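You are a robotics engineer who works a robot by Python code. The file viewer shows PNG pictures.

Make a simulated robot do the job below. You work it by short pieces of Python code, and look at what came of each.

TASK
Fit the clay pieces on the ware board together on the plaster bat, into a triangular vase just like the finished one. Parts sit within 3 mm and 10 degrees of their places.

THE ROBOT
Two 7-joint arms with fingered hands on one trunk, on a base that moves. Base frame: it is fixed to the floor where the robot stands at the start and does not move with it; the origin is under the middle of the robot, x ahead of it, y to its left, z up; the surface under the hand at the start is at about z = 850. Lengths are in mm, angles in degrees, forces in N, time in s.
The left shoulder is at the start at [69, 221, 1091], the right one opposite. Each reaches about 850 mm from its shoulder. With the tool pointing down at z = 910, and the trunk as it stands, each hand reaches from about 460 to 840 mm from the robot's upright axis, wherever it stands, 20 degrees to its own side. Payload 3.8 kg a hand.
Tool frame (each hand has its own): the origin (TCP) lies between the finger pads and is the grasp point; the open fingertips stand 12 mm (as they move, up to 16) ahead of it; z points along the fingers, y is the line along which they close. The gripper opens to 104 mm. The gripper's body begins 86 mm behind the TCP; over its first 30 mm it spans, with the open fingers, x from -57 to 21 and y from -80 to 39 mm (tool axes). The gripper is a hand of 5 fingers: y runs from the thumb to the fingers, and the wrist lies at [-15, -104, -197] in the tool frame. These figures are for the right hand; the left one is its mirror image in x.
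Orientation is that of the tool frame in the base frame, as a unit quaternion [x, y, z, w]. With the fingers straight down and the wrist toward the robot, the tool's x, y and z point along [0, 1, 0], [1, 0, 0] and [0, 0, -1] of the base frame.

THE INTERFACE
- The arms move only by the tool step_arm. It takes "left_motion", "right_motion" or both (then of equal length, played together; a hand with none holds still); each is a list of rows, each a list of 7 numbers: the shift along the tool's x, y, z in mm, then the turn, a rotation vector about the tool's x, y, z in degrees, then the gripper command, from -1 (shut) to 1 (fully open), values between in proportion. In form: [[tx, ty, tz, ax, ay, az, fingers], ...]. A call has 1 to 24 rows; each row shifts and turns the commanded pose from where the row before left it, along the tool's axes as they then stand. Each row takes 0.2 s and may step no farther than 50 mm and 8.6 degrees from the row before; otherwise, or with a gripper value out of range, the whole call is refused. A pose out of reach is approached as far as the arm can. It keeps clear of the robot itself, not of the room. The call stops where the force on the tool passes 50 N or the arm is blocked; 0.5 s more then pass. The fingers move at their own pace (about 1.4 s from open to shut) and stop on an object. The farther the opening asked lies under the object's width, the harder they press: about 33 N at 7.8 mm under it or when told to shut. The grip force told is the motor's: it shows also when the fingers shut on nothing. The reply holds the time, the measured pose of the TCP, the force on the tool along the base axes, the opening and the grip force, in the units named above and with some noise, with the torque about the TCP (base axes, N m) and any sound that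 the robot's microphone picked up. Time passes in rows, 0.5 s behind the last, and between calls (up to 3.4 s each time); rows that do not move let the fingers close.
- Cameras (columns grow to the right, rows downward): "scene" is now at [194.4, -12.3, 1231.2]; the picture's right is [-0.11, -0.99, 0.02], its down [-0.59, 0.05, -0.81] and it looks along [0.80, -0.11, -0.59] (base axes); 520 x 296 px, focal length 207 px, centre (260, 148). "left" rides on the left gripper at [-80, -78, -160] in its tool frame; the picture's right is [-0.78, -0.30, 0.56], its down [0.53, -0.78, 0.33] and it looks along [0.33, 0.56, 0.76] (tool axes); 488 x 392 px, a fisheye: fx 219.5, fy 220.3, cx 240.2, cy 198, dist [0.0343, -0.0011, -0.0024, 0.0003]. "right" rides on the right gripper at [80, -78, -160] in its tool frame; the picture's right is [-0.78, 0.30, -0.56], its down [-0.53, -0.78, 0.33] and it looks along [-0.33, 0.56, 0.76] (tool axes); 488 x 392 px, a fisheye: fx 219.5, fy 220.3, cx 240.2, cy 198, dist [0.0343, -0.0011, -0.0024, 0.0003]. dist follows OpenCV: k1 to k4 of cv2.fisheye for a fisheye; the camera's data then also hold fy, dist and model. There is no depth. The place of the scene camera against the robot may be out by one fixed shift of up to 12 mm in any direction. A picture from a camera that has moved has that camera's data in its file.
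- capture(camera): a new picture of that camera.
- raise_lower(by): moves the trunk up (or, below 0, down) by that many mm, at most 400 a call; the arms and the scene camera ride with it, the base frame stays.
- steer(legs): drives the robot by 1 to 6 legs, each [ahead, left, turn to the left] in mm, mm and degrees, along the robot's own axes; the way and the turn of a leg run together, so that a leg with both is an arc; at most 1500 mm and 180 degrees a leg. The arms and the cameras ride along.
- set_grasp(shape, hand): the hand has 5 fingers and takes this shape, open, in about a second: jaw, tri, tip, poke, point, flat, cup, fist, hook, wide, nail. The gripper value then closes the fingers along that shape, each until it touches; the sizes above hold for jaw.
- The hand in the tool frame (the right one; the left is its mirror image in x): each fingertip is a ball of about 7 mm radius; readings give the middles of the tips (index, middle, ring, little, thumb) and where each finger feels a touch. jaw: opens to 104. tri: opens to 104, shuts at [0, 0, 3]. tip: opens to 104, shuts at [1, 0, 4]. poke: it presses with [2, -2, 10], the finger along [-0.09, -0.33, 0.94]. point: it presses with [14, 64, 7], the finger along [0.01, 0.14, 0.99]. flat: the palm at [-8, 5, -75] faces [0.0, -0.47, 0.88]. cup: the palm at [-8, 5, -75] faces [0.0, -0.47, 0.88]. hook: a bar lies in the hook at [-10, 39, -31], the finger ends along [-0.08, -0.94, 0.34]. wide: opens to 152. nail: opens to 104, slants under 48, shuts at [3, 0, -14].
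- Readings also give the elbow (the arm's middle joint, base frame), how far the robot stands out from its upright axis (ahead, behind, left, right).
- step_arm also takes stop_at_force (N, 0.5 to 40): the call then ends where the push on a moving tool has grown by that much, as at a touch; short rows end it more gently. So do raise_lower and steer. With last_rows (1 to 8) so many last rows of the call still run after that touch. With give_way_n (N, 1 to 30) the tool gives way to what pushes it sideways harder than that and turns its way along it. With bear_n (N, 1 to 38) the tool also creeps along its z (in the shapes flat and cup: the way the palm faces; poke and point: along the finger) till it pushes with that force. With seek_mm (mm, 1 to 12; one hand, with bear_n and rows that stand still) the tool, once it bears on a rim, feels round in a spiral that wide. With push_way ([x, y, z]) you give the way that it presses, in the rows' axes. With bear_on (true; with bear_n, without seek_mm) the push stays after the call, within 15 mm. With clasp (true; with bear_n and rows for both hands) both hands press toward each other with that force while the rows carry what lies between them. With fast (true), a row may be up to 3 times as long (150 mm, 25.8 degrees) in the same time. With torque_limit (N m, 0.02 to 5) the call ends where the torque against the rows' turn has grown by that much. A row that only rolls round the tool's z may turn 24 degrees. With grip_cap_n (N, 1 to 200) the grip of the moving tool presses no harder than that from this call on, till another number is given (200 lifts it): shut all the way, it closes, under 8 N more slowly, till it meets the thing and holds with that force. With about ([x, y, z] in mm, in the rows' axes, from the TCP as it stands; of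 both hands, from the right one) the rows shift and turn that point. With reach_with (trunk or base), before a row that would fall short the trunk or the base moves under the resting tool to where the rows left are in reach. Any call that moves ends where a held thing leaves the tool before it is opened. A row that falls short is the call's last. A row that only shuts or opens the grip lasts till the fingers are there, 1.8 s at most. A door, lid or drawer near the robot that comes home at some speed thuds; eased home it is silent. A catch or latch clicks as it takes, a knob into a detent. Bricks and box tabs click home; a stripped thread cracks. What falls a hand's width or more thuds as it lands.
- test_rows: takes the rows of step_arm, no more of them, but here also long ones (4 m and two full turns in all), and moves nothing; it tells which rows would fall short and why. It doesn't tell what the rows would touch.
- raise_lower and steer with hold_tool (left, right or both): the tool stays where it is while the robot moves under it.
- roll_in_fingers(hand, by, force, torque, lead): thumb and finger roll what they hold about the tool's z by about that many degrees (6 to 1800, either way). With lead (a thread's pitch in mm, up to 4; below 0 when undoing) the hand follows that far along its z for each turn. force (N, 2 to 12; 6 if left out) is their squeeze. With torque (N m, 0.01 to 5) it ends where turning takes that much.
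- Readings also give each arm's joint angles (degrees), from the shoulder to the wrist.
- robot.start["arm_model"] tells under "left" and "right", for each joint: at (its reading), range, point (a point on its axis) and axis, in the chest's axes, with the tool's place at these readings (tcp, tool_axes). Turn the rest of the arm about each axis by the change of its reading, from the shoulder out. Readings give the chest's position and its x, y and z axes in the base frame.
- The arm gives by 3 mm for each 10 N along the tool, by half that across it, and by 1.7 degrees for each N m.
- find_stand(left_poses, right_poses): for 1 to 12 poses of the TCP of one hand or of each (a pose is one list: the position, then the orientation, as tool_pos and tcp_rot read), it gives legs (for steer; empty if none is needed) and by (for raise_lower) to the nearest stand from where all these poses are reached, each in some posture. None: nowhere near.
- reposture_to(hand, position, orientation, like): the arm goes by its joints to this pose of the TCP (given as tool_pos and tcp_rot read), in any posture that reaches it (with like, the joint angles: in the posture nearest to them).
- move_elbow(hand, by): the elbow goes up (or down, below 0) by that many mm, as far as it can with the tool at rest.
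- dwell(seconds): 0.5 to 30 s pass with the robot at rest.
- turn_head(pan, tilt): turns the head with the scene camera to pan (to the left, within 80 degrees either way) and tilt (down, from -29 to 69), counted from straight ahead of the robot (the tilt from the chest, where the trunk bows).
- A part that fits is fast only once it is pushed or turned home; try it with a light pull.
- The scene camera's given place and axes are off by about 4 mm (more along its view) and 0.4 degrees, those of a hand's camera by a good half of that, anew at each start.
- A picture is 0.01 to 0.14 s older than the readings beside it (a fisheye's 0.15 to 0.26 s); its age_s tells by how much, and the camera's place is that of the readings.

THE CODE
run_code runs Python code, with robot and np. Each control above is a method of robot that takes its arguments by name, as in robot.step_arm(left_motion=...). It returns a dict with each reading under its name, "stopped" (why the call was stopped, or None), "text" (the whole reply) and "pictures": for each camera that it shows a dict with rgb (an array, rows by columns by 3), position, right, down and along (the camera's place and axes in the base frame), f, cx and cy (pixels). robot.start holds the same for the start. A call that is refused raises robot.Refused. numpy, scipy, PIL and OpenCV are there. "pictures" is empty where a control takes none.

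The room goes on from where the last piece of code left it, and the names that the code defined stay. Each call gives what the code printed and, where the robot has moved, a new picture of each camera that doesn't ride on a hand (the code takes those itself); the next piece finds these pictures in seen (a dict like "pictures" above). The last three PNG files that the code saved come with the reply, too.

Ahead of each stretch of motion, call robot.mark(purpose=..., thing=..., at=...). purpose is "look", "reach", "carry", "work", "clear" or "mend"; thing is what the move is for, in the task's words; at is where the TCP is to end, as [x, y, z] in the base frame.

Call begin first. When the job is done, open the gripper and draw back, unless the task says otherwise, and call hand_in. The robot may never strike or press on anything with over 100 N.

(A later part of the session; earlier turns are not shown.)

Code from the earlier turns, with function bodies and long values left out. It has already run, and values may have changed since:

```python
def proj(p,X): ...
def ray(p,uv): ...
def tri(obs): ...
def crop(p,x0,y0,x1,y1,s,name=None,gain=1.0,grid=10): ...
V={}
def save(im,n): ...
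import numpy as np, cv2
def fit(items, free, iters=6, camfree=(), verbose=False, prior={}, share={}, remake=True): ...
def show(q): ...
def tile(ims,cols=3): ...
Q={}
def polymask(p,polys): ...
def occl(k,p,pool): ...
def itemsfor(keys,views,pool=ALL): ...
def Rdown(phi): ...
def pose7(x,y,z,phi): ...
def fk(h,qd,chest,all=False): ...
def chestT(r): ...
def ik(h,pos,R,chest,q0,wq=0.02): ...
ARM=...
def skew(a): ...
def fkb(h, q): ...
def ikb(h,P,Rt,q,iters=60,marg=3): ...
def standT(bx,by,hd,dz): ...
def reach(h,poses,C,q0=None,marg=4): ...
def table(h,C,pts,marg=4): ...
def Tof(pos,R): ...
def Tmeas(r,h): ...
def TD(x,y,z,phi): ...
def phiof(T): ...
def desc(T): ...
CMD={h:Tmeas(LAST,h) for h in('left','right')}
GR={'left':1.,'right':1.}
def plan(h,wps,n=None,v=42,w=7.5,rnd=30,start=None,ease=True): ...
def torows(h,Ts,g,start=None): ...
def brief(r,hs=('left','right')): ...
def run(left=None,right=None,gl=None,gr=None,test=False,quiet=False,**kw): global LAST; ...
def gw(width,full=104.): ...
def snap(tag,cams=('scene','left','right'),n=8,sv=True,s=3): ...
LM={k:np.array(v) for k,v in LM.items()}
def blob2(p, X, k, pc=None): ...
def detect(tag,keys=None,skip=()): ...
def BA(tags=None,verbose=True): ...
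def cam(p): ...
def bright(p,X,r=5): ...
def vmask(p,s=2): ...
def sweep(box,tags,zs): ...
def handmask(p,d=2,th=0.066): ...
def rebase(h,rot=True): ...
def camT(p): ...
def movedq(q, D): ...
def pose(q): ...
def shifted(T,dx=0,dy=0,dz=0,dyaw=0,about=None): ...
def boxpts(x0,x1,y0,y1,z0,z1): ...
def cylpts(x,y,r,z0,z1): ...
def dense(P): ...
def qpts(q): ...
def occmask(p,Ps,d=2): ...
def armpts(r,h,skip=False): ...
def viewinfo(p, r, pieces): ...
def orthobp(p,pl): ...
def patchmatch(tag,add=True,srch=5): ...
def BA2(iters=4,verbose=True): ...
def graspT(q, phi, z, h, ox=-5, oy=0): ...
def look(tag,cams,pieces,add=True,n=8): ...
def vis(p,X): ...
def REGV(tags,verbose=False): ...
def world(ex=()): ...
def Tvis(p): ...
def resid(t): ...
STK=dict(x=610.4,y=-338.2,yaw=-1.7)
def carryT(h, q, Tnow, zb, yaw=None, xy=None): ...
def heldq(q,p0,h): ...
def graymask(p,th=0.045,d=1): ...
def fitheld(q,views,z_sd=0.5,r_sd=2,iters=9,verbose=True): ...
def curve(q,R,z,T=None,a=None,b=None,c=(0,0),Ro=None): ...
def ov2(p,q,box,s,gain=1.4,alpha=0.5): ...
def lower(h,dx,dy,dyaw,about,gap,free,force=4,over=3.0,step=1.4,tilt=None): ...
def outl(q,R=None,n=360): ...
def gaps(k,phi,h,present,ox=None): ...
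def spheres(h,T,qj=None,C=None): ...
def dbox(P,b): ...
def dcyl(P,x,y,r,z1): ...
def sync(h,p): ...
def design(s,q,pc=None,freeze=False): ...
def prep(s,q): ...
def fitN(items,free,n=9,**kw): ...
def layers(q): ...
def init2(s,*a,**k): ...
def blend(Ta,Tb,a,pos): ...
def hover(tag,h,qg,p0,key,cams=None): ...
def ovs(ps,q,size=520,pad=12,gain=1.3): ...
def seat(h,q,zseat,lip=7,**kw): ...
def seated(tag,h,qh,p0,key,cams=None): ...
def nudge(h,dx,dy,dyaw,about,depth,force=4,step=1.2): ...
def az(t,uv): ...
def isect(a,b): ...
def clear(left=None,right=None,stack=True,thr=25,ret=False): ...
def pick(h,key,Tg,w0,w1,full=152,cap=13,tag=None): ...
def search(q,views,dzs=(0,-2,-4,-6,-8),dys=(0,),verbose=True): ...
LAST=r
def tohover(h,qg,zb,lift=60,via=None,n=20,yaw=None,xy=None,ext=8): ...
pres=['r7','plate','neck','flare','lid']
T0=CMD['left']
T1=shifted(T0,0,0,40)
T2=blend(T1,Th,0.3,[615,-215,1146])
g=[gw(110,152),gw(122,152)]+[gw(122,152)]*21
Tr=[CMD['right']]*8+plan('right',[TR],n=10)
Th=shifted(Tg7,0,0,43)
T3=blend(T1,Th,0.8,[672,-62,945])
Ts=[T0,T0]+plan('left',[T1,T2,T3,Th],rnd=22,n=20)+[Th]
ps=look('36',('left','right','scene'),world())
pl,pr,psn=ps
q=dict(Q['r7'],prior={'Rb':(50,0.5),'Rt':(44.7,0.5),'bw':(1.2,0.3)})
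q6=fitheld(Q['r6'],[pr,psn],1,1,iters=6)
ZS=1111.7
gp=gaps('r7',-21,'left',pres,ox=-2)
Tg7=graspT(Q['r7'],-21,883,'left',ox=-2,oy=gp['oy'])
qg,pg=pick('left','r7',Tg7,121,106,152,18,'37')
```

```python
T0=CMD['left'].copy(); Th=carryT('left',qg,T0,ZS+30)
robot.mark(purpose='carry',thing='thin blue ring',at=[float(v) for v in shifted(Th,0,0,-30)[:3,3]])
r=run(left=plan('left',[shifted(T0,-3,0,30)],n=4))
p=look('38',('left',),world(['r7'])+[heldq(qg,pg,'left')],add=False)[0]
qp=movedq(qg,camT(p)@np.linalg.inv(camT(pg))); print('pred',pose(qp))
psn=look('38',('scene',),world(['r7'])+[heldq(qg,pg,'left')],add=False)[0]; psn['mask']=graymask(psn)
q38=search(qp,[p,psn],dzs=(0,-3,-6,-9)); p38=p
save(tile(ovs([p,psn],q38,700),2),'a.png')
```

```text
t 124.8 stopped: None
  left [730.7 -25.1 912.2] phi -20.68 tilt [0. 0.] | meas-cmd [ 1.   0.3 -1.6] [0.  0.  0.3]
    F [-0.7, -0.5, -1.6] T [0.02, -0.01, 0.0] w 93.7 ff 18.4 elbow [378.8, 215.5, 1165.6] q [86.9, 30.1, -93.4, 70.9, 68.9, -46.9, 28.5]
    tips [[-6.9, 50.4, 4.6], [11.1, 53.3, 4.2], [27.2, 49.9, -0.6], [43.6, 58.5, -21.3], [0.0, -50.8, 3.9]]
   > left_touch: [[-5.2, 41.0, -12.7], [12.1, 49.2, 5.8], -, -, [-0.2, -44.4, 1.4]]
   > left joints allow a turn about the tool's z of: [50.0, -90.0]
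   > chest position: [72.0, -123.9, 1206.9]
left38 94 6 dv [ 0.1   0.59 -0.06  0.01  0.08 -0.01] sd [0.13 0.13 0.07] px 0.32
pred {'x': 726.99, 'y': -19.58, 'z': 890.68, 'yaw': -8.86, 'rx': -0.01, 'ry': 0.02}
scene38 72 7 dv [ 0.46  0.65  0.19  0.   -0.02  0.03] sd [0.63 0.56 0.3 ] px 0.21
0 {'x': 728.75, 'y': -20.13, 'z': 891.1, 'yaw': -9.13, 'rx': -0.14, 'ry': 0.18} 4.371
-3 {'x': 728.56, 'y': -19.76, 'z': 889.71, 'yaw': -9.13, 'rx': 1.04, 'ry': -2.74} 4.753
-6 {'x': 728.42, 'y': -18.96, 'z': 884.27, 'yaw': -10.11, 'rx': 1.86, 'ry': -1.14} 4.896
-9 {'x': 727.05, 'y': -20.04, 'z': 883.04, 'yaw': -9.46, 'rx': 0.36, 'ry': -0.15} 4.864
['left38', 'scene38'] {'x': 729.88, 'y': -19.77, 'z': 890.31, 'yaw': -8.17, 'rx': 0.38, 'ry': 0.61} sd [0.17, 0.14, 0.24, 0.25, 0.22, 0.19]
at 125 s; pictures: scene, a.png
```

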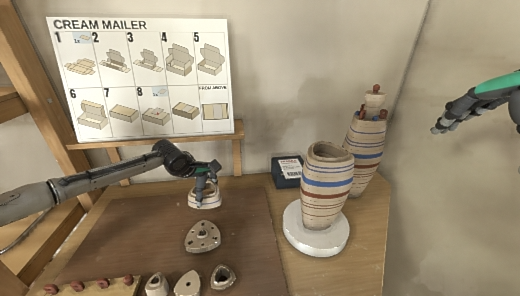

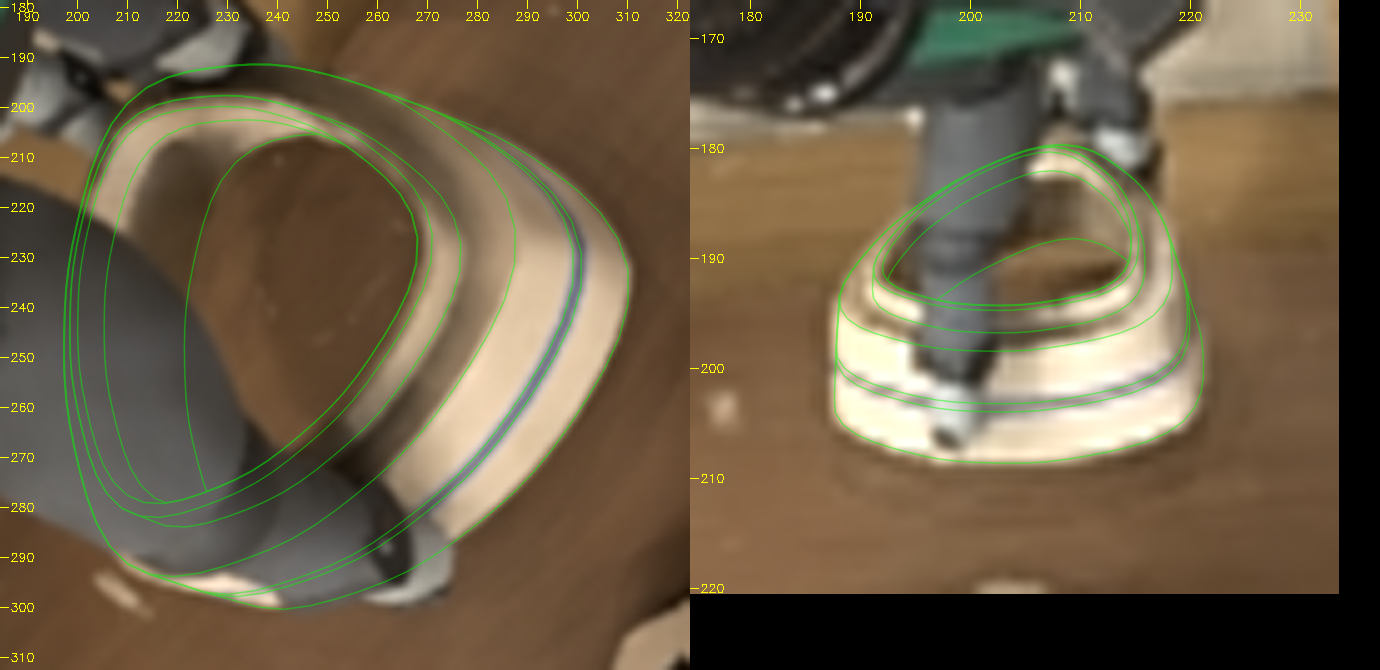

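```python
T0=CMD['left'].copy(); Th=carryT('left',q38,T0,ZS+26)
Ts=plan('left',[blend(T0,Th,0.15,[672,-62,945]),blend(T0,Th,0.8,[618,-200,Th[2,3]+10]),shifted(Th,0,0,5),Th],rnd=22,n=20)+[Th]*2
r=run(left=Ts,test=True); clear(left=Ts,thr=40)
if 'every row' in r['text']:
    r=run(left=Ts)
    qp,ps=hover('39','left',q38,p38,'r7')
    qh=search(qp,ps); p39=V['left39']
    save(tile(ovs(ps,qh,780),2),'a.png')
```

```text
22 rows: every row is in reach
left fingertips at the last pose, as now bent (base frame): [[658.0, -361.0, 1157.0], [667.0, -345.0, 1158.0], [667.0, -328.0, 1162.0], [679.0, -315.0, 1183.0], [562.0, -330.0, 1157.0]]
{'left-ledge': (30.8, 5, 'pip'), 'left-stack': (33.5, 21, 'tip'), 'arms': (53.5, 21, 'camera/knuckle')}
t 129.2 stopped: None
  left [ 610.7 -342.1 1161.6] phi -14.63 tilt [-0.26 -0.78] | meas-cmd [-0.3  1.4  0.3] [ 0.  -0.1 -0.4]
    F [-0.4, 0.2, -2.4] T [0.02, 0.0, -0.02] w 94.6 ff 17.8 elbow [370.3, -11.7, 1286.5] q [111.8, -15.8, -83.4, 51.6, 71.1, -79.2, 54.8]
    tips [[-6.0, 48.6, 6.1], [10.9, 52.8, 5.7], [27.2, 49.9, -0.6], [43.6, 58.5, -21.3], [-0.3, -52.5, 4.6]]
   > left_touch: [[-3.7, 39.1, -11.1], [12.3, 47.9, 4.6], -, -, [-0.4, -46.1, 0.1]]
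   > left joints allow a turn about the tool's z of: [70.0, -10.0]
   > chest position: [72.7, -126.2, 1207.8]
left39 119 6 dv [-0.09 -0.1   0.97  0.02 -0.07  0.02] sd [0.33 0.31 0.2 ] px 0.18
right39 133 6 dv [ 0.5   1.09  0.36  0.11 -0.03 -0.01] sd [0.34 0.41 0.23] px 0.17
scene39 70 7 dv [ 0.24  0.71  0.42 -0.   -0.01  0.02] sd [0.61 0.55 0.29] px 0.16
pred {'x': 609.01, 'y': -336.92, 'z': 1138.98, 'yaw': -1.97, 'rx': 0.26, 'ry': -0.18}
seen-cmd [-0.9  1.4  0.3] [ 0.15 -0.15 -0.27]
0 {'x': 608.08, 'y': -337.58, 'z': 1139.06, 'yaw': -1.68, 'rx': -1.35, 'ry': -0.08} 7.104
-2 {'x': 608.39, 'y': -337.24, 'z': 1138.13, 'yaw': -1.52, 'rx': -1.35, 'ry': -0.2} 7.063
-4 {'x': 608.53, 'y': -336.37, 'z': 1137.11, 'yaw': -0.45, 'rx': -0.05, 'ry': -0.01} 7.149
-6 {'x': 609.33, 'y': -335.61, 'z': 1134.78, 'yaw': 0.74, 'rx': 2.18, 'ry': -0.99} 7.515
-8 {'x': 608.42, 'y': -337.48, 'z': 1133.77, 'yaw': -0.84, 'rx': 0.2, 'ry': -1.95} 7.92
['left39', 'right39', 'scene39'] {'x': 608.13, 'y': -337.62, 'z': 1138.62, 'yaw': -1.21, 'rx': -1.92, 'ry': -0.3} sd [0.11, 0.12, 0.22, 0.12, 0.18, 0.14]
at 129 s; pictures: scene, a.png
```

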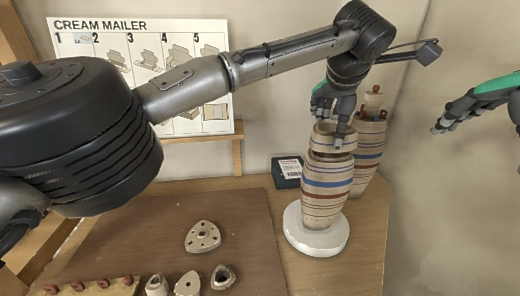

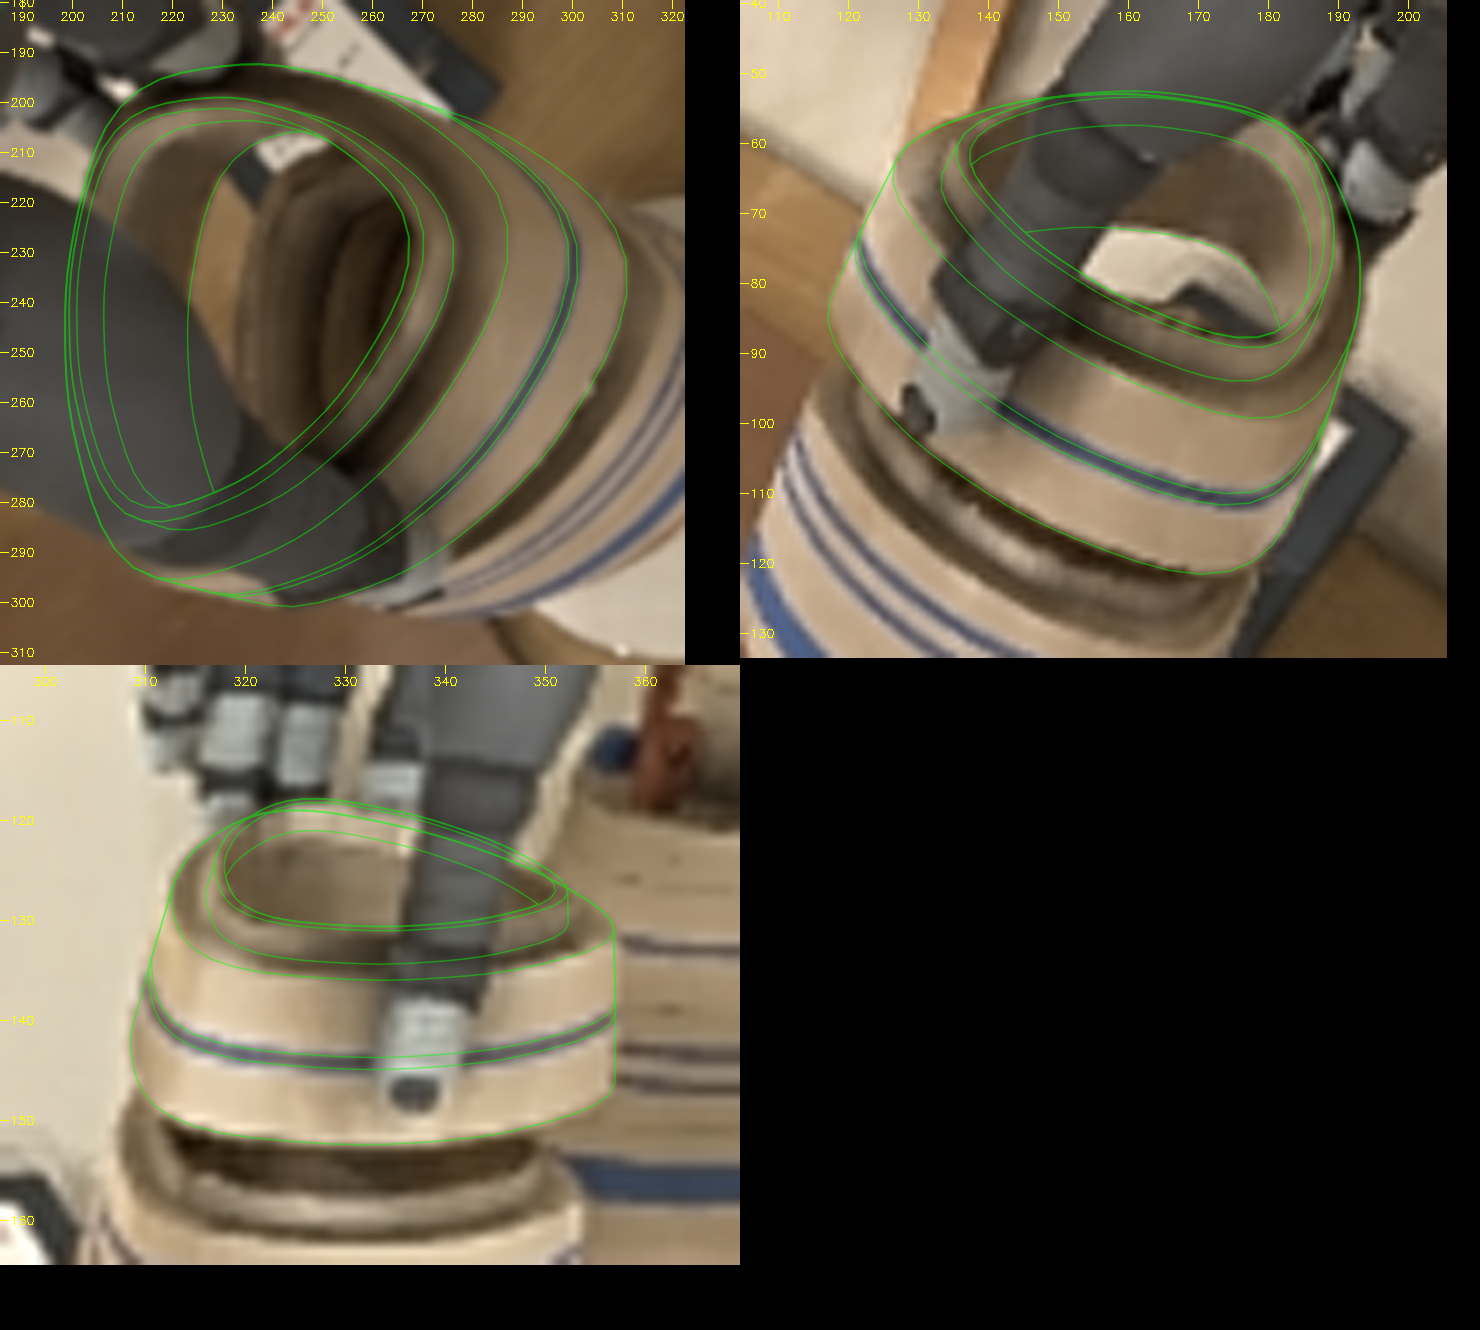

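```python
r=seat('left',qh,ZS,force=6,over=4.5,step=1.3)
qs=seated('40','left',qh,p39,'r7')
```

```text
t 132.6 stopped: stopped in row 14 (left hand): the force on the tool changed by as much as was asked; the commanded pose now lies on the row's line, as far along as the tool got
  left [ 612.7 -344.2 1136.9] phi -14.54 tilt [ 1.61 -0.21] | meas-cmd [-0.4 -0.6  6.8] [-0.   0.1 -0.1]
    F [-3.0, -0.9, 6.3] T [0.04, 0.05, -0.03] w 89.3 ff 17.6 elbow [369.6, -17.1, 1275.5] q [109.4, -17.3, -85.0, 50.0, 69.8, -78.5, 54.3]
    tips [[-6.6, 46.2, 6.0], [11.4, 52.4, 4.4], [27.3, 49.4, -0.6], [43.6, 58.5, -21.3], [0.0, -45.3, 3.8]]
   > left_touch: [[-7.1, 41.1, -9.8], [11.1, 49.7, 4.2], [25.5, 46.6, 1.3], -, [-0.2, -42.8, 3.8]]
   > left joints allow a turn about the tool's z of: [60.0, -10.0]
   > chest position: [70.2, -123.7, 1209.2]
   > stopped in row 14 (left hand): the force on the tool changed by as much as was asked; the commanded pose now lies on the row's line, as far along as the tool got
stop in row 14 commanded down 29.8
went down (reading) 24.7 of 26.91542105424378
left40 120 6 dv [-0.14 -0.57  1.59 -0.02 -0.05 -0.06] sd [0.31 0.3  0.19] px 0.21
right40 136 6 dv [ 0.38  0.21  0.71 -0.03  0.    0.08] sd [0.31 0.39 0.21] px 0.17
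scene40 69 7 dv [ 0.4   0.91  0.65 -0.   -0.01  0.04] sd [0.64 0.57 0.31] px 0.18
pred {'x': 611.19, 'y': -338.98, 'z': 1114.13, 'yaw': -1.13, 'rx': -0.24, 'ry': 0.22}
seen-cmd [ 0.2 -0.5  1.1] [-0.09  0.07  0.  ]
['left40', 'right40', 'scene40'] {'x': 613.15, 'y': -338.44, 'z': 1112.14, 'yaw': 1.07, 'rx': 0.54, 'ry': -0.02} sd [0.12, 0.12, 0.22, 0.16, 0.18, 0.16]
at 133 s; pictures: scene, a.png
```

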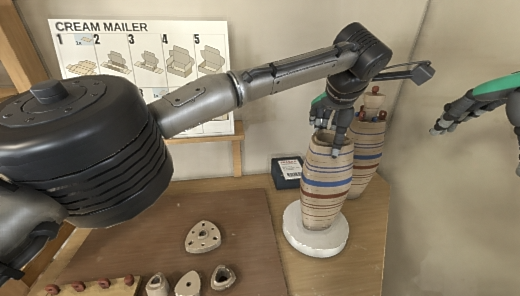

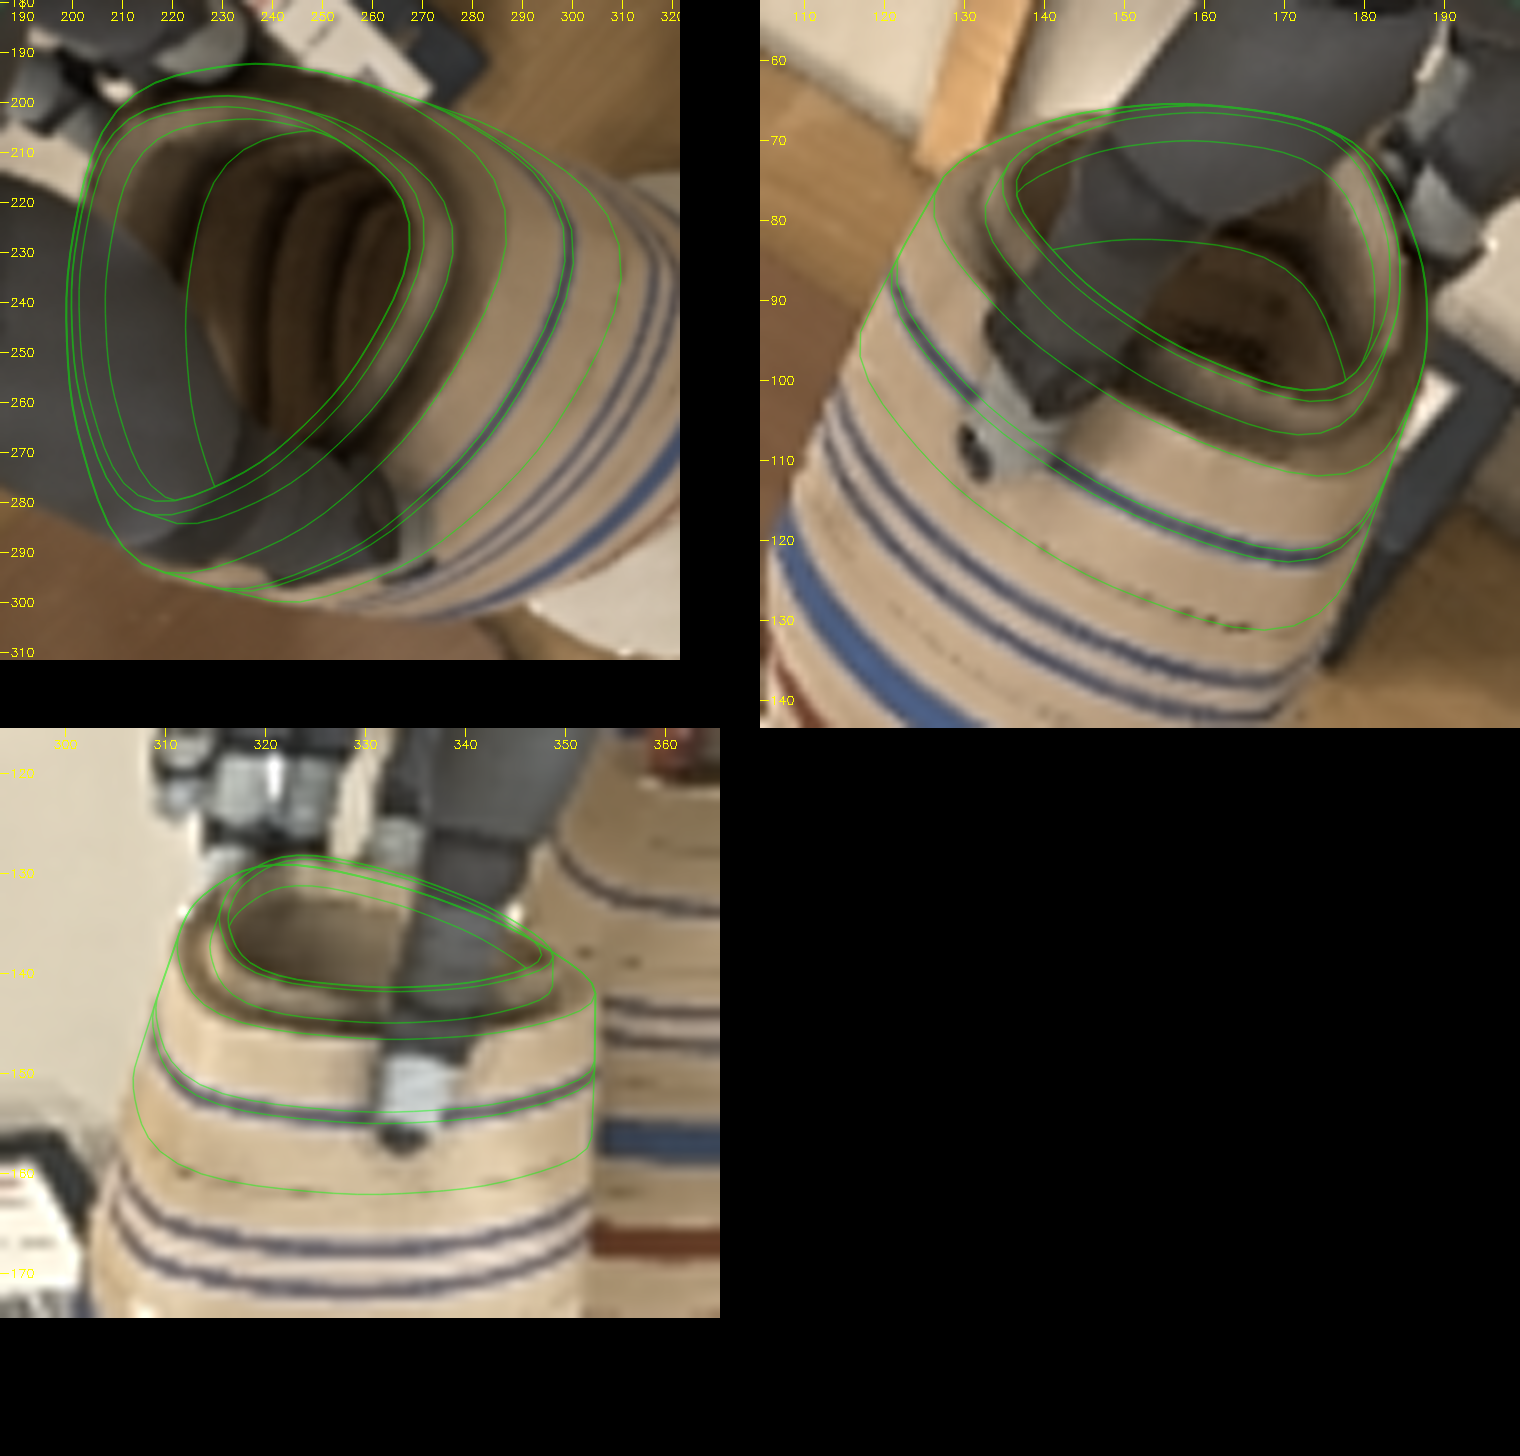

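```python
Q['r7_board']=dict(Q['r7']); Q['r7']=dict(qs,prior={},rx=0,ry=0)
cand=[]
for t,p in V.items():
    for nm,c in (('rack',np.array([478,190,885.])),('top',np.array([764,-543,1160.]))):
        d=np.linalg.norm(np.array(p['position'])-c); uv=np.ravel(proj(p,c[None]))
        if 5<uv[0]<p['rgb'].shape[1]-5 and 5<uv[1]<p['rgb'].shape[0]-5: cand.append((nm,round(d),t,uv.round()))
for nm in('rack','top'): print(sorted([c for c in cand if c[0]==nm],key=lambda c:c[1])[:12])
```

```text
[('rack', 230, 'left19', array([212., 370.])), ('rack', 250, 'left18', array([230., 367.])), ('rack', 274, 'left31', array([236., 379.])), ('rack', 382, 'left0', array([328., 308.])), ('rack', 435, 'left3', array([279., 371.])), ('rack', 435, 'left5', array([279., 371.])), ('rack', 435, 'left8', array([279., 371.])), ('rack', 435, 'left9', array([279., 371.])), ('rack', 436, 'left1', array([278., 372.])), ('rack', 491, 'scene0', array([138., 210.])), ('rack', 520, 'scene1', array([ 38., 256.])), ('rack', 520, 'scene18', array([ 40., 255.]))]
[('top', 310, 'left33', array([274.,  22.])), ('top', 311, 'left34', array([264.,  28.])), ('top', 311, 'left35', array([258.,  23.])), ('top', 314, 'left40', array([279.,  33.])), ('top', 316, 'left26', array([284.,  34.])), ('top', 331, 'left39', array([290.,  49.])), ('top', 361, 'left21', array([62., 99.])), ('top', 372, 'left20', array([ 80., 100.])), ('top', 399, 'right8', array([457., 147.])), ('top', 405, 'right13', array([380.,  55.])), ('top', 405, 'right15', array([380.,  55.])), ('top', 405, 'right16', array([380.,  55.]))]
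at 133 s; pictures: none, as the robot has not moved
```

```python
def at(p,c,half,s,gain=1.3,grid=10):
    uv=np.ravel(proj(p,np.array(c,float)[None])); H,W=p['rgb'].shape[:2]; hx,hy=(half,half) if np.isscalar(half) else half
    x0,y0=int(max(0,uv[0]-hx)),int(max(0,uv[1]-hy)); return crop(p,x0,y0,int(min(W,uv[0]+hx)),int(min(H,uv[1]+hy)),s,gain=gain,grid=grid)
save(tile([at(V[t],[478,190,885],(75,50),5) for t in('left19','left18','left31','left0')],2),'a.png')
save(tile([at(V[t],[764,-543,1180],42,6) for t in('left39','left26','left40','left21','right39','right36')],3),'b.png')
```

```text
at 133 s; pictures: a.png, b.png
```

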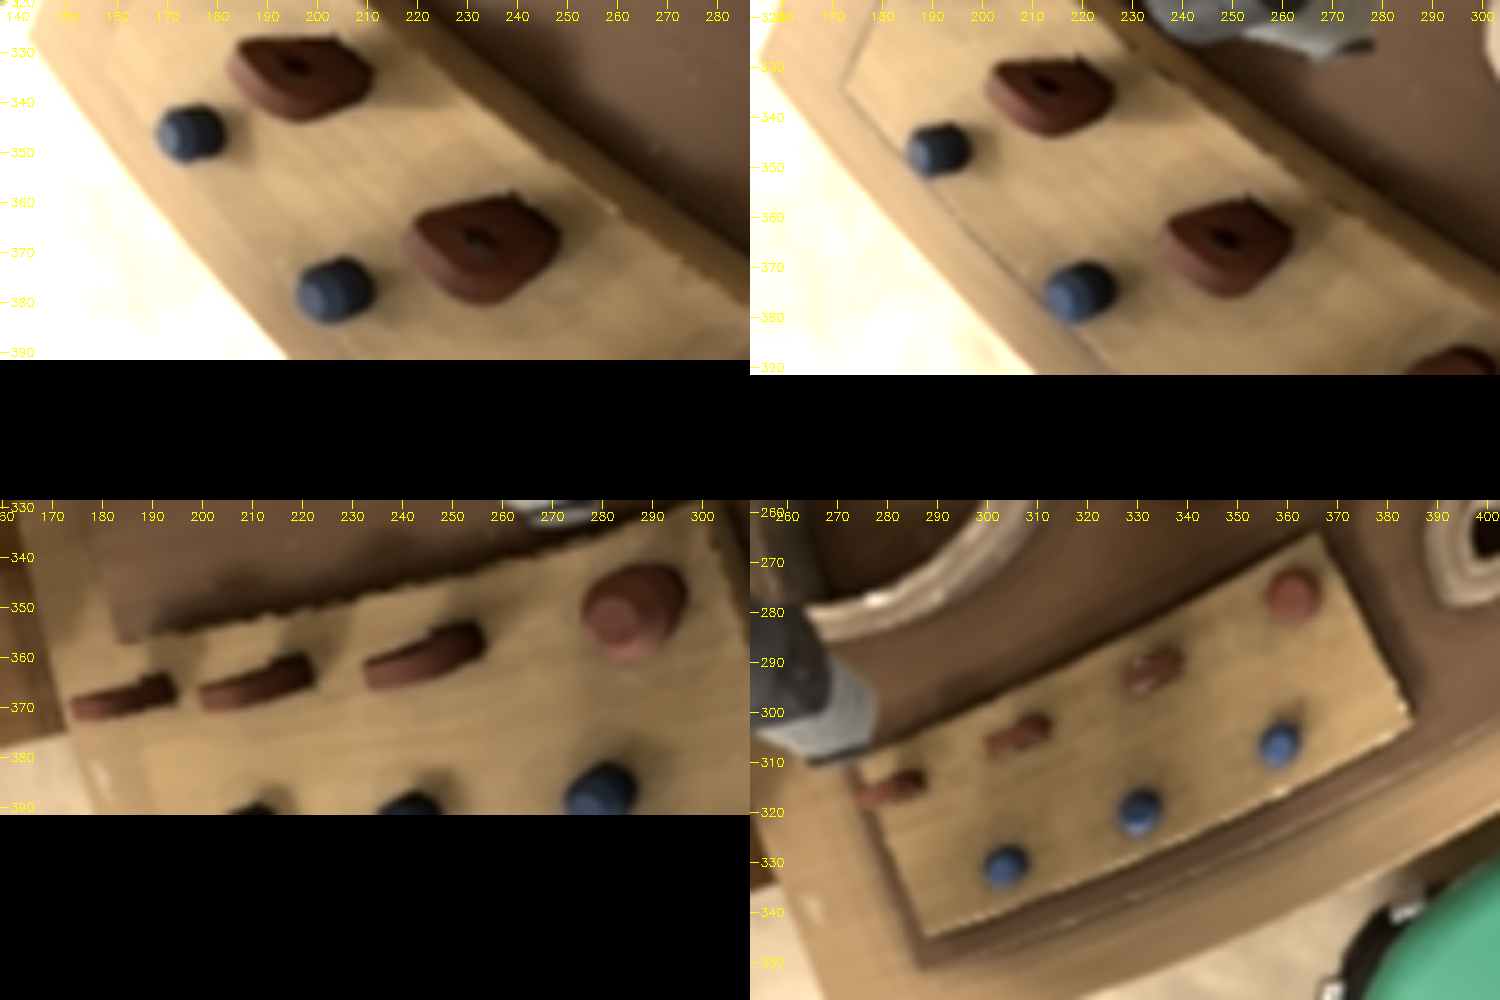

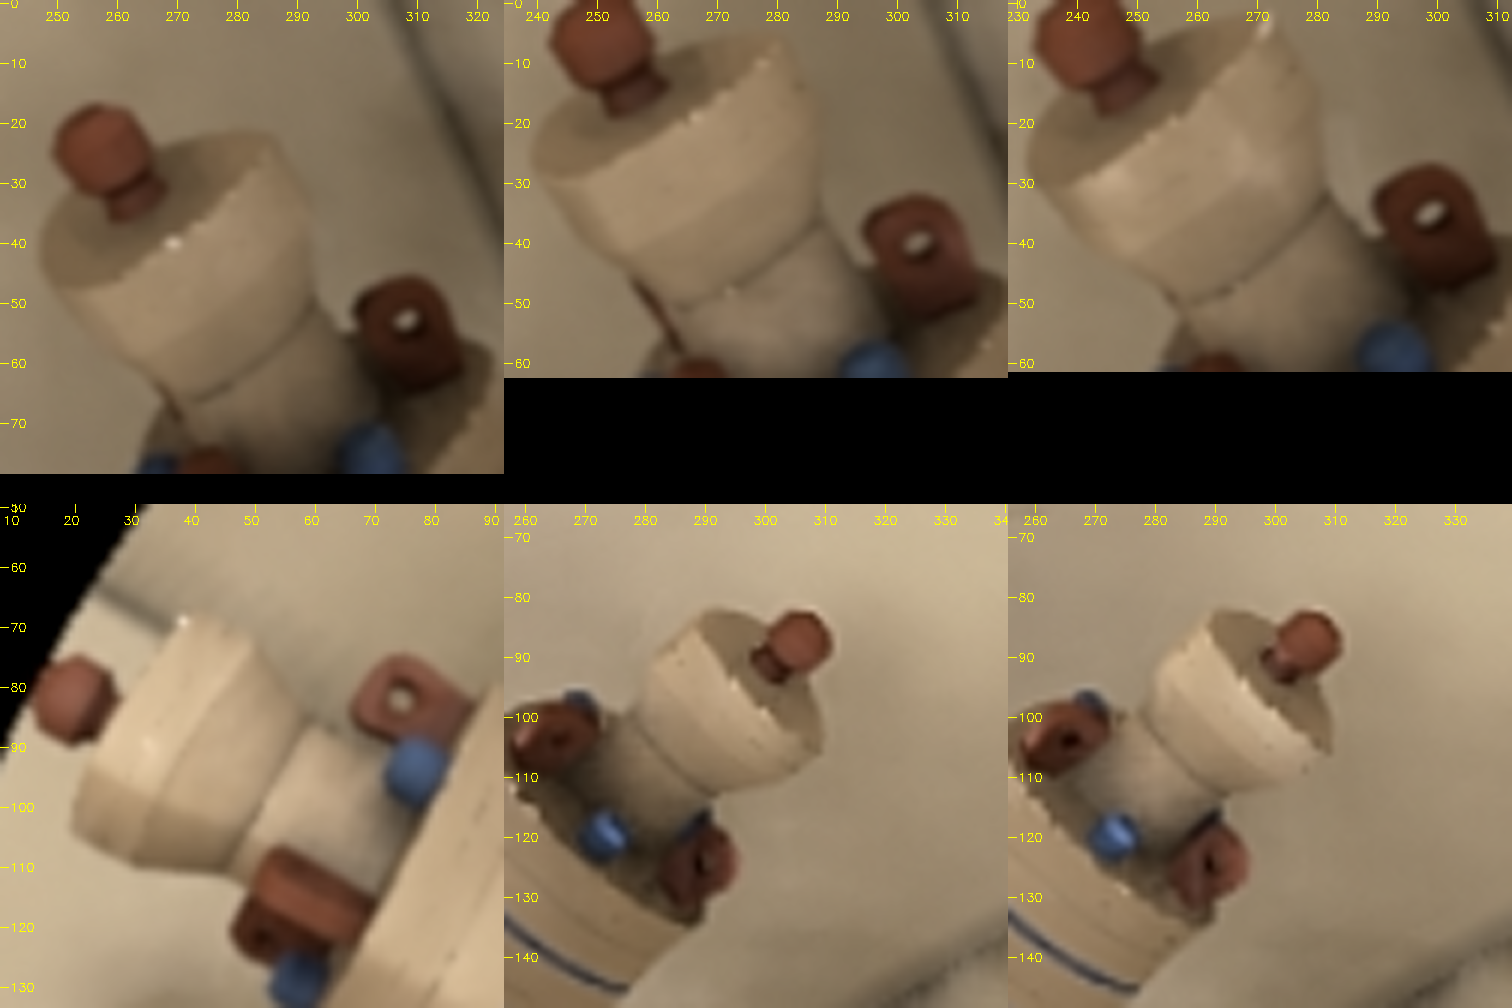

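```python
def rect(p,c,eu,ev,hu=24,hv=24,s=8,gain=1.6,grid=5):
    c=np.array(c,float); u=np.arange(-hu*s,hu*s+1)/s; v=np.arange(-hv*s,hv*s+1)/s
    U,W=np.meshgrid(u,-v); X=c+U[...,None]*np.array(eu,float)+W[...,None]*np.array(ev,float); uv=proj(p,X).astype(np.float32)
    im=np.clip(cv2.remap(p['rgb'].astype(np.float32),uv[...,0],uv[...,1],cv2.INTER_CUBIC)*gain,0,255).astype(np.uint8).copy()
    if grid:
        for a in range(-(hu//grid)*grid,hu+1,grid):
            for b in range(-(hv//grid)*grid,hv+1,grid):
                cv2.circle(im,(int((a+hu)*s),int((hv-b)*s)),2 if (a==0 or b==0) else 1,(0,255,255) if (a==0 or b==0) else (0,255,0),-1)
    cv2.putText(im,p.get('tag',''),(4,14),0,0.5,(255,255,0),1)
    return im
# finished vase: hole of the right lug
obs=[('left39',(308,52.7)),('left26',(303.3,40.2)),('left40',(298.5,35)),('left21',(74,82))]
X=tri([(V[t],np.array(uv)) for t,uv in obs]); print(X)
print([k for k in LM if not k.startswith('p')][:80])
```

```text
(array([ 729.48853425, -544.20095661, 1157.92979962]), [array([0.42, 1.06]), array([ 0.66, -1.92]), array([0.23, 0.79]), array([-0.81,  0.78])])
['sl0', 'sb0', 'sl1', 'sb1', 'sl2', 'sb2', 'lid', 'b0', 'b1', 'b2']
at 133 s; pictures: none, as the robot has not moved
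```

```python
c=X[0]
ims=[]
for t,uv in obs:
    p=V[t]; d=ray(p,np.array(uv)); s_=(c[1]+3.5-p['position'][1])/d[1]; ims.append(rect(p,p['position']+s_*d,[-1,0,0],[0,0,1],22,22,8,1.7))
for t,uv in (('left19',(232.5,367.3)),('left19',(196,332.7)),('left18',(249,364.3)),('left18',(213,333.6))):
    p=V[t]; d=ray(p,np.array(uv)); s_=(502-p['position'][0])/d[0]; cc=p['position']+s_*d; print(t,cc,p['position']); ims.append(rect(p,cc,[0,1,0],[0,0,1],22,22,8,1.7))
save(tile(ims,4),'a.png')
```

```text
left19 [502.         171.89685911 891.81797412] [ 618.8  110.6 1048.2]
left19 [502.         221.0612316  892.02855194] [ 618.8  110.6 1048.2]
left18 [502.         171.71841923 893.55306429] [ 621.9  113.2 1074.4]
left18 [502.         221.09934521 894.63797611] [ 621.9  113.2 1074.4]
at 133 s; pictures: a.png
```

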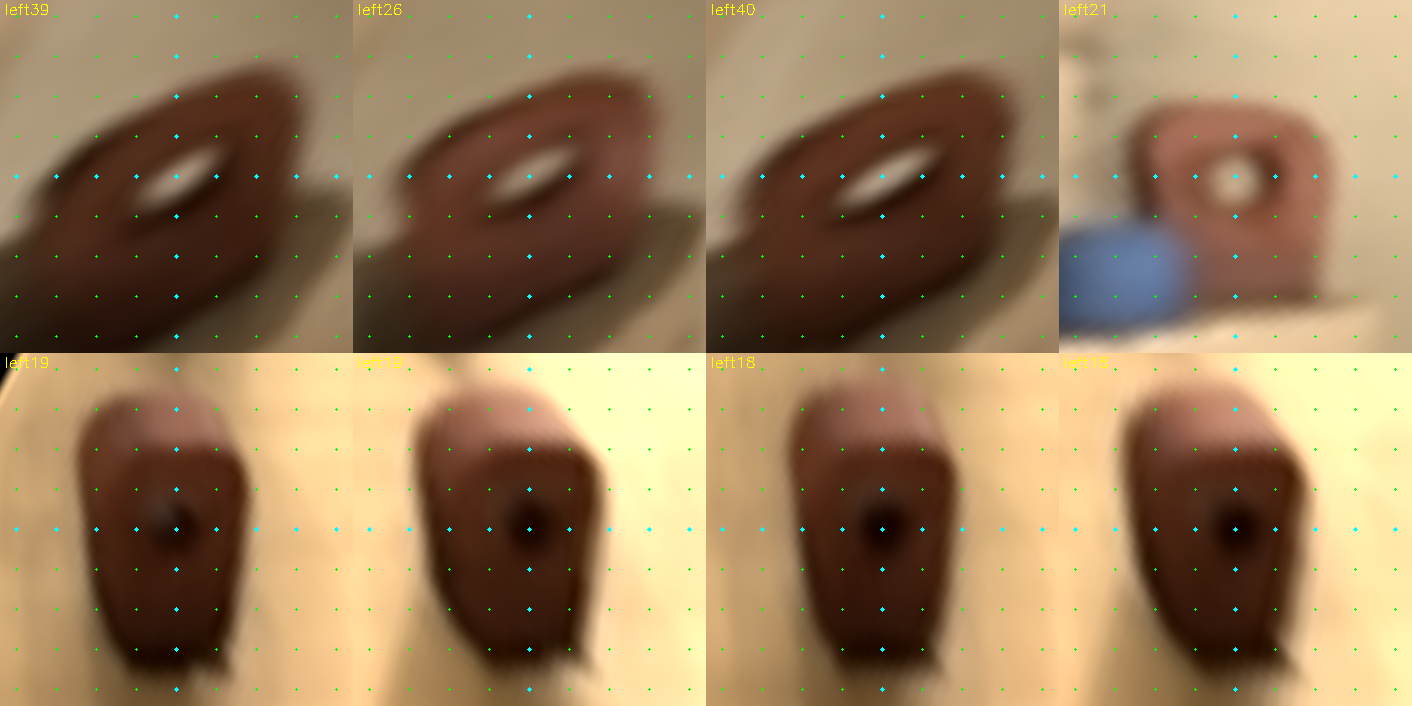

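```python
C=chestT(LAST); q0=np.array([87.2,62.6,-93.6,111.8,50.2,-61.1,62.7])
for nm,c in (('b0',(456,145,884)),('b2',(456,245,884)),('l2',(498,270,893)),('sl0',(639,-18,897)),('sb1',(573,-26,888)),('lid',(478,-7,900))):
    phis=[-110,-84,-60,-30,0,30,60,96]
    qj,e,pt=reach('left',[(*c,ph) for ph in phis],C,q0)
    print(nm,[(ph,round(float(x),1)) for ph,x in zip(phis,e)])
    print('    ',[tuple(int(v) for v in qj[i][4:]) for i in range(len(phis))])
print(ARM['left']['rg'])
```

```text
b0 [(-110, 0.0), (-84, 0.0), (-60, 0.0), (-30, 0.0), (0, 0.0), (30, 0.0), (60, 0.0), (96, 0.0)]
     [(121, -71, -92), (117, -54, -70), (102, -39, -41), (61, -34, 18), (32, -53, 69), (29, -80, 101), (40, -102, 128), (64, -110, 161)]
b2 [(-110, 0.0), (-84, 0.0), (-60, 0.0), (-30, 0.0), (0, 0.0), (30, 0.0), (60, 0.0), (96, 0.0)]
     [(124, -80, -106), (125, -63, -87), (119, -47, -64), (90, -32, -16), (46, -39, 48), (32, -63, 88), (37, -88, 116), (54, -107, 145)]
l2 [(-110, 0.0), (-84, 0.0), (-60, 0.0), (-30, 0.0), (0, 0.0), (30, 0.0), (60, 0.0), (96, 0.0)]
     [(125, -86, -110), (127, -69, -90), (123, -52, -68), (98, -35, -23), (55, -39, 39), (38, -61, 81), (41, -85, 109), (54, -105, 137)]
sl0 [(-110, 0.0), (-84, 0.0), (-60, 0.0), (-30, 0.0), (0, 0.0), (30, 0.0), (60, 0.0), (96, 0.0)]
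     [(119, -80, -91), (114, -59, -61), (98, -44, -25), (63, -44, 31), (44, -63, 71), (42, -85, 98), (45, -101, 118), (61, -110, 141)]
sb1 [(-110, 0.0), (-84, 0.0), (-60, 0.0), (-30, 0.0), (0, 0.0), (30, 0.0), (60, 0.0), (96, 0.0)]
     [(118, -70, -80), (109, -51, -51), (88, -39, -12), (52, -47, 43), (38, -69, 80), (39, -91, 106), (45, -108, 127), (72, -110, 157)]
lid [(-110, 0.0), (-84, 0.0), (-60, 0.0), (-30, 0.0), (0, 0.0), (30, 0.0), (60, 0.0), (96, 18.7)]
     [(115, -62, -71), (103, -46, -41), (76, -39, 0), (43, -52, 52), (32, -77, 87), (37, -100, 114), (56, -110, 145), (80, -111, 168)]
[[ -66.  170.]
 [ -23.  147.]
 [-147.  147.]
 [   2.  144.]
 [-164.  164.]
 [-115.  115.]
 [-172.  172.]]
at 133 s; pictures: none, as the robot has not moved
```

```python
STK['top']=1154.5; ZS=1147.7
T0=CMD['left'].copy(); Ta=shifted(T0,-1.5,0,1.0); Th=TD(458,143,955,-15)
T1=shifted(Ta,0,0,44)
T2=blend(T1,Th,0.3,[585,-205,1180])
Ts=[Ta,Ta]+plan('left',[T1,T2,shifted(Th,8,-22,35),Th],rnd=25,n=21,start=Ta)+[Th]
g=[gw(100,152),gw(116,152)]+[gw(116,152)]*22
r=run(left=Ts,gl=g,test=True); clear(left=Ts,thr=45)
if 'every row' in r['text']:
    robot.mark(purpose='reach',thing='blue bead',at=[456.,145.,885.])
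    r=run(left=Ts,gl=g)
    r=robot.set_grasp(shape='tip',hand='left'); LAST=r; GR['left']=1.0; brief(r,('left',))
    ps=look('41',('left','right','scene'),world()); pl,pr,psn=ps; psn['mask']=graymask(psn)
    q7=fitheld(Q['r7'],[pr,psn],1,1,iters=6)
    save(tile(ovs([pr,psn],q7,600),2),'a.png'); save(crop(pl,0,0,488,392,3,grid=20),'b.png')
```

```text
24 rows: every row is in reach
left fingertips at the last pose, as now bent (base frame): [[501.0, 125.0, 946.0], [512.0, 141.0, 948.0], [513.0, 158.0, 952.0], [527.0, 170.0, 973.0], [415.0, 155.0, 948.0]]
{'left-stack': (-8.0, 0, 'tip'), 'arms': (43.0, 1, 'camera/knuckle')}
t 138.8 stopped: None
  left [457.7 144.8 949.9] phi -14.95 tilt [-0.16  0.02] | meas-cmd [-0.3  1.8 -5.1] [-0.2  0.   0. ]
    F [-0.1, -0.2, -0.3] T [-0.01, 0.0, 0.0] w 118.0 ff 0.0 elbow [104.0, 387.5, 1202.9] q [87.0, 96.4, -95.5, 139.6, 58.0, -49.7, 39.0]
    tips [[-6.2, 64.1, -1.4], [11.7, 65.0, -0.9], [27.4, 65.1, -3.2], [43.4, 63.3, -22.0], [0.2, -64.6, -1.9]]
   > left joints allow a turn about the tool's z of: [210.0, -120.0]
   > chest position: [70.0, -124.5, 1209.2]
t 139.7 stopped: None
  left [457.6 144.7 950. ] phi -14.86 tilt [-0.16  0.02] | meas-cmd [-0.4  1.7 -5. ] [-0.2  0.   0.1]
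    F [-0.3, 0.1, 0.4] T [0.0, 0.0, 0.01] w 104.1 ff 0.2 elbow [104.0, 387.5, 1202.9] q [87.0, 96.3, -95.5, 139.6, 58.0, -49.7, 39.1]
    tips [[0.5, 58.8, 2.3], [8.8, -3.0, -43.6], [24.7, -7.0, -49.7], [37.2, -8.3, -56.1], [0.5, -60.4, 1.6]]
   > chest position: [69.9, -124.5, 1209.2]
left41 86 8 dv [-0.51 -0.67  0.29 -0.08  0.03  0.01] sd [0.2  0.17 0.18] px 0.35
right41 122 6 dv [ 0.27  0.71 -0.05  0.1  -0.06  0.05] sd [0.33 0.4  0.22] px 0.15
scene41 66 7 dv [ 0.31  0.53  0.07 -0.01 -0.02  0.02] sd [0.64 0.58 0.32] px 0.21
['right41', 'scene41'] {'x': 612.71, 'y': -338.19, 'z': 1112.06, 'yaw': 0.84, 'rx': 0.1, 'ry': -0.41} sd [0.16, 0.16, 0.3, 0.16, 0.19, 0.16]
at 140 s; pictures: scene, a.png, b.png
```

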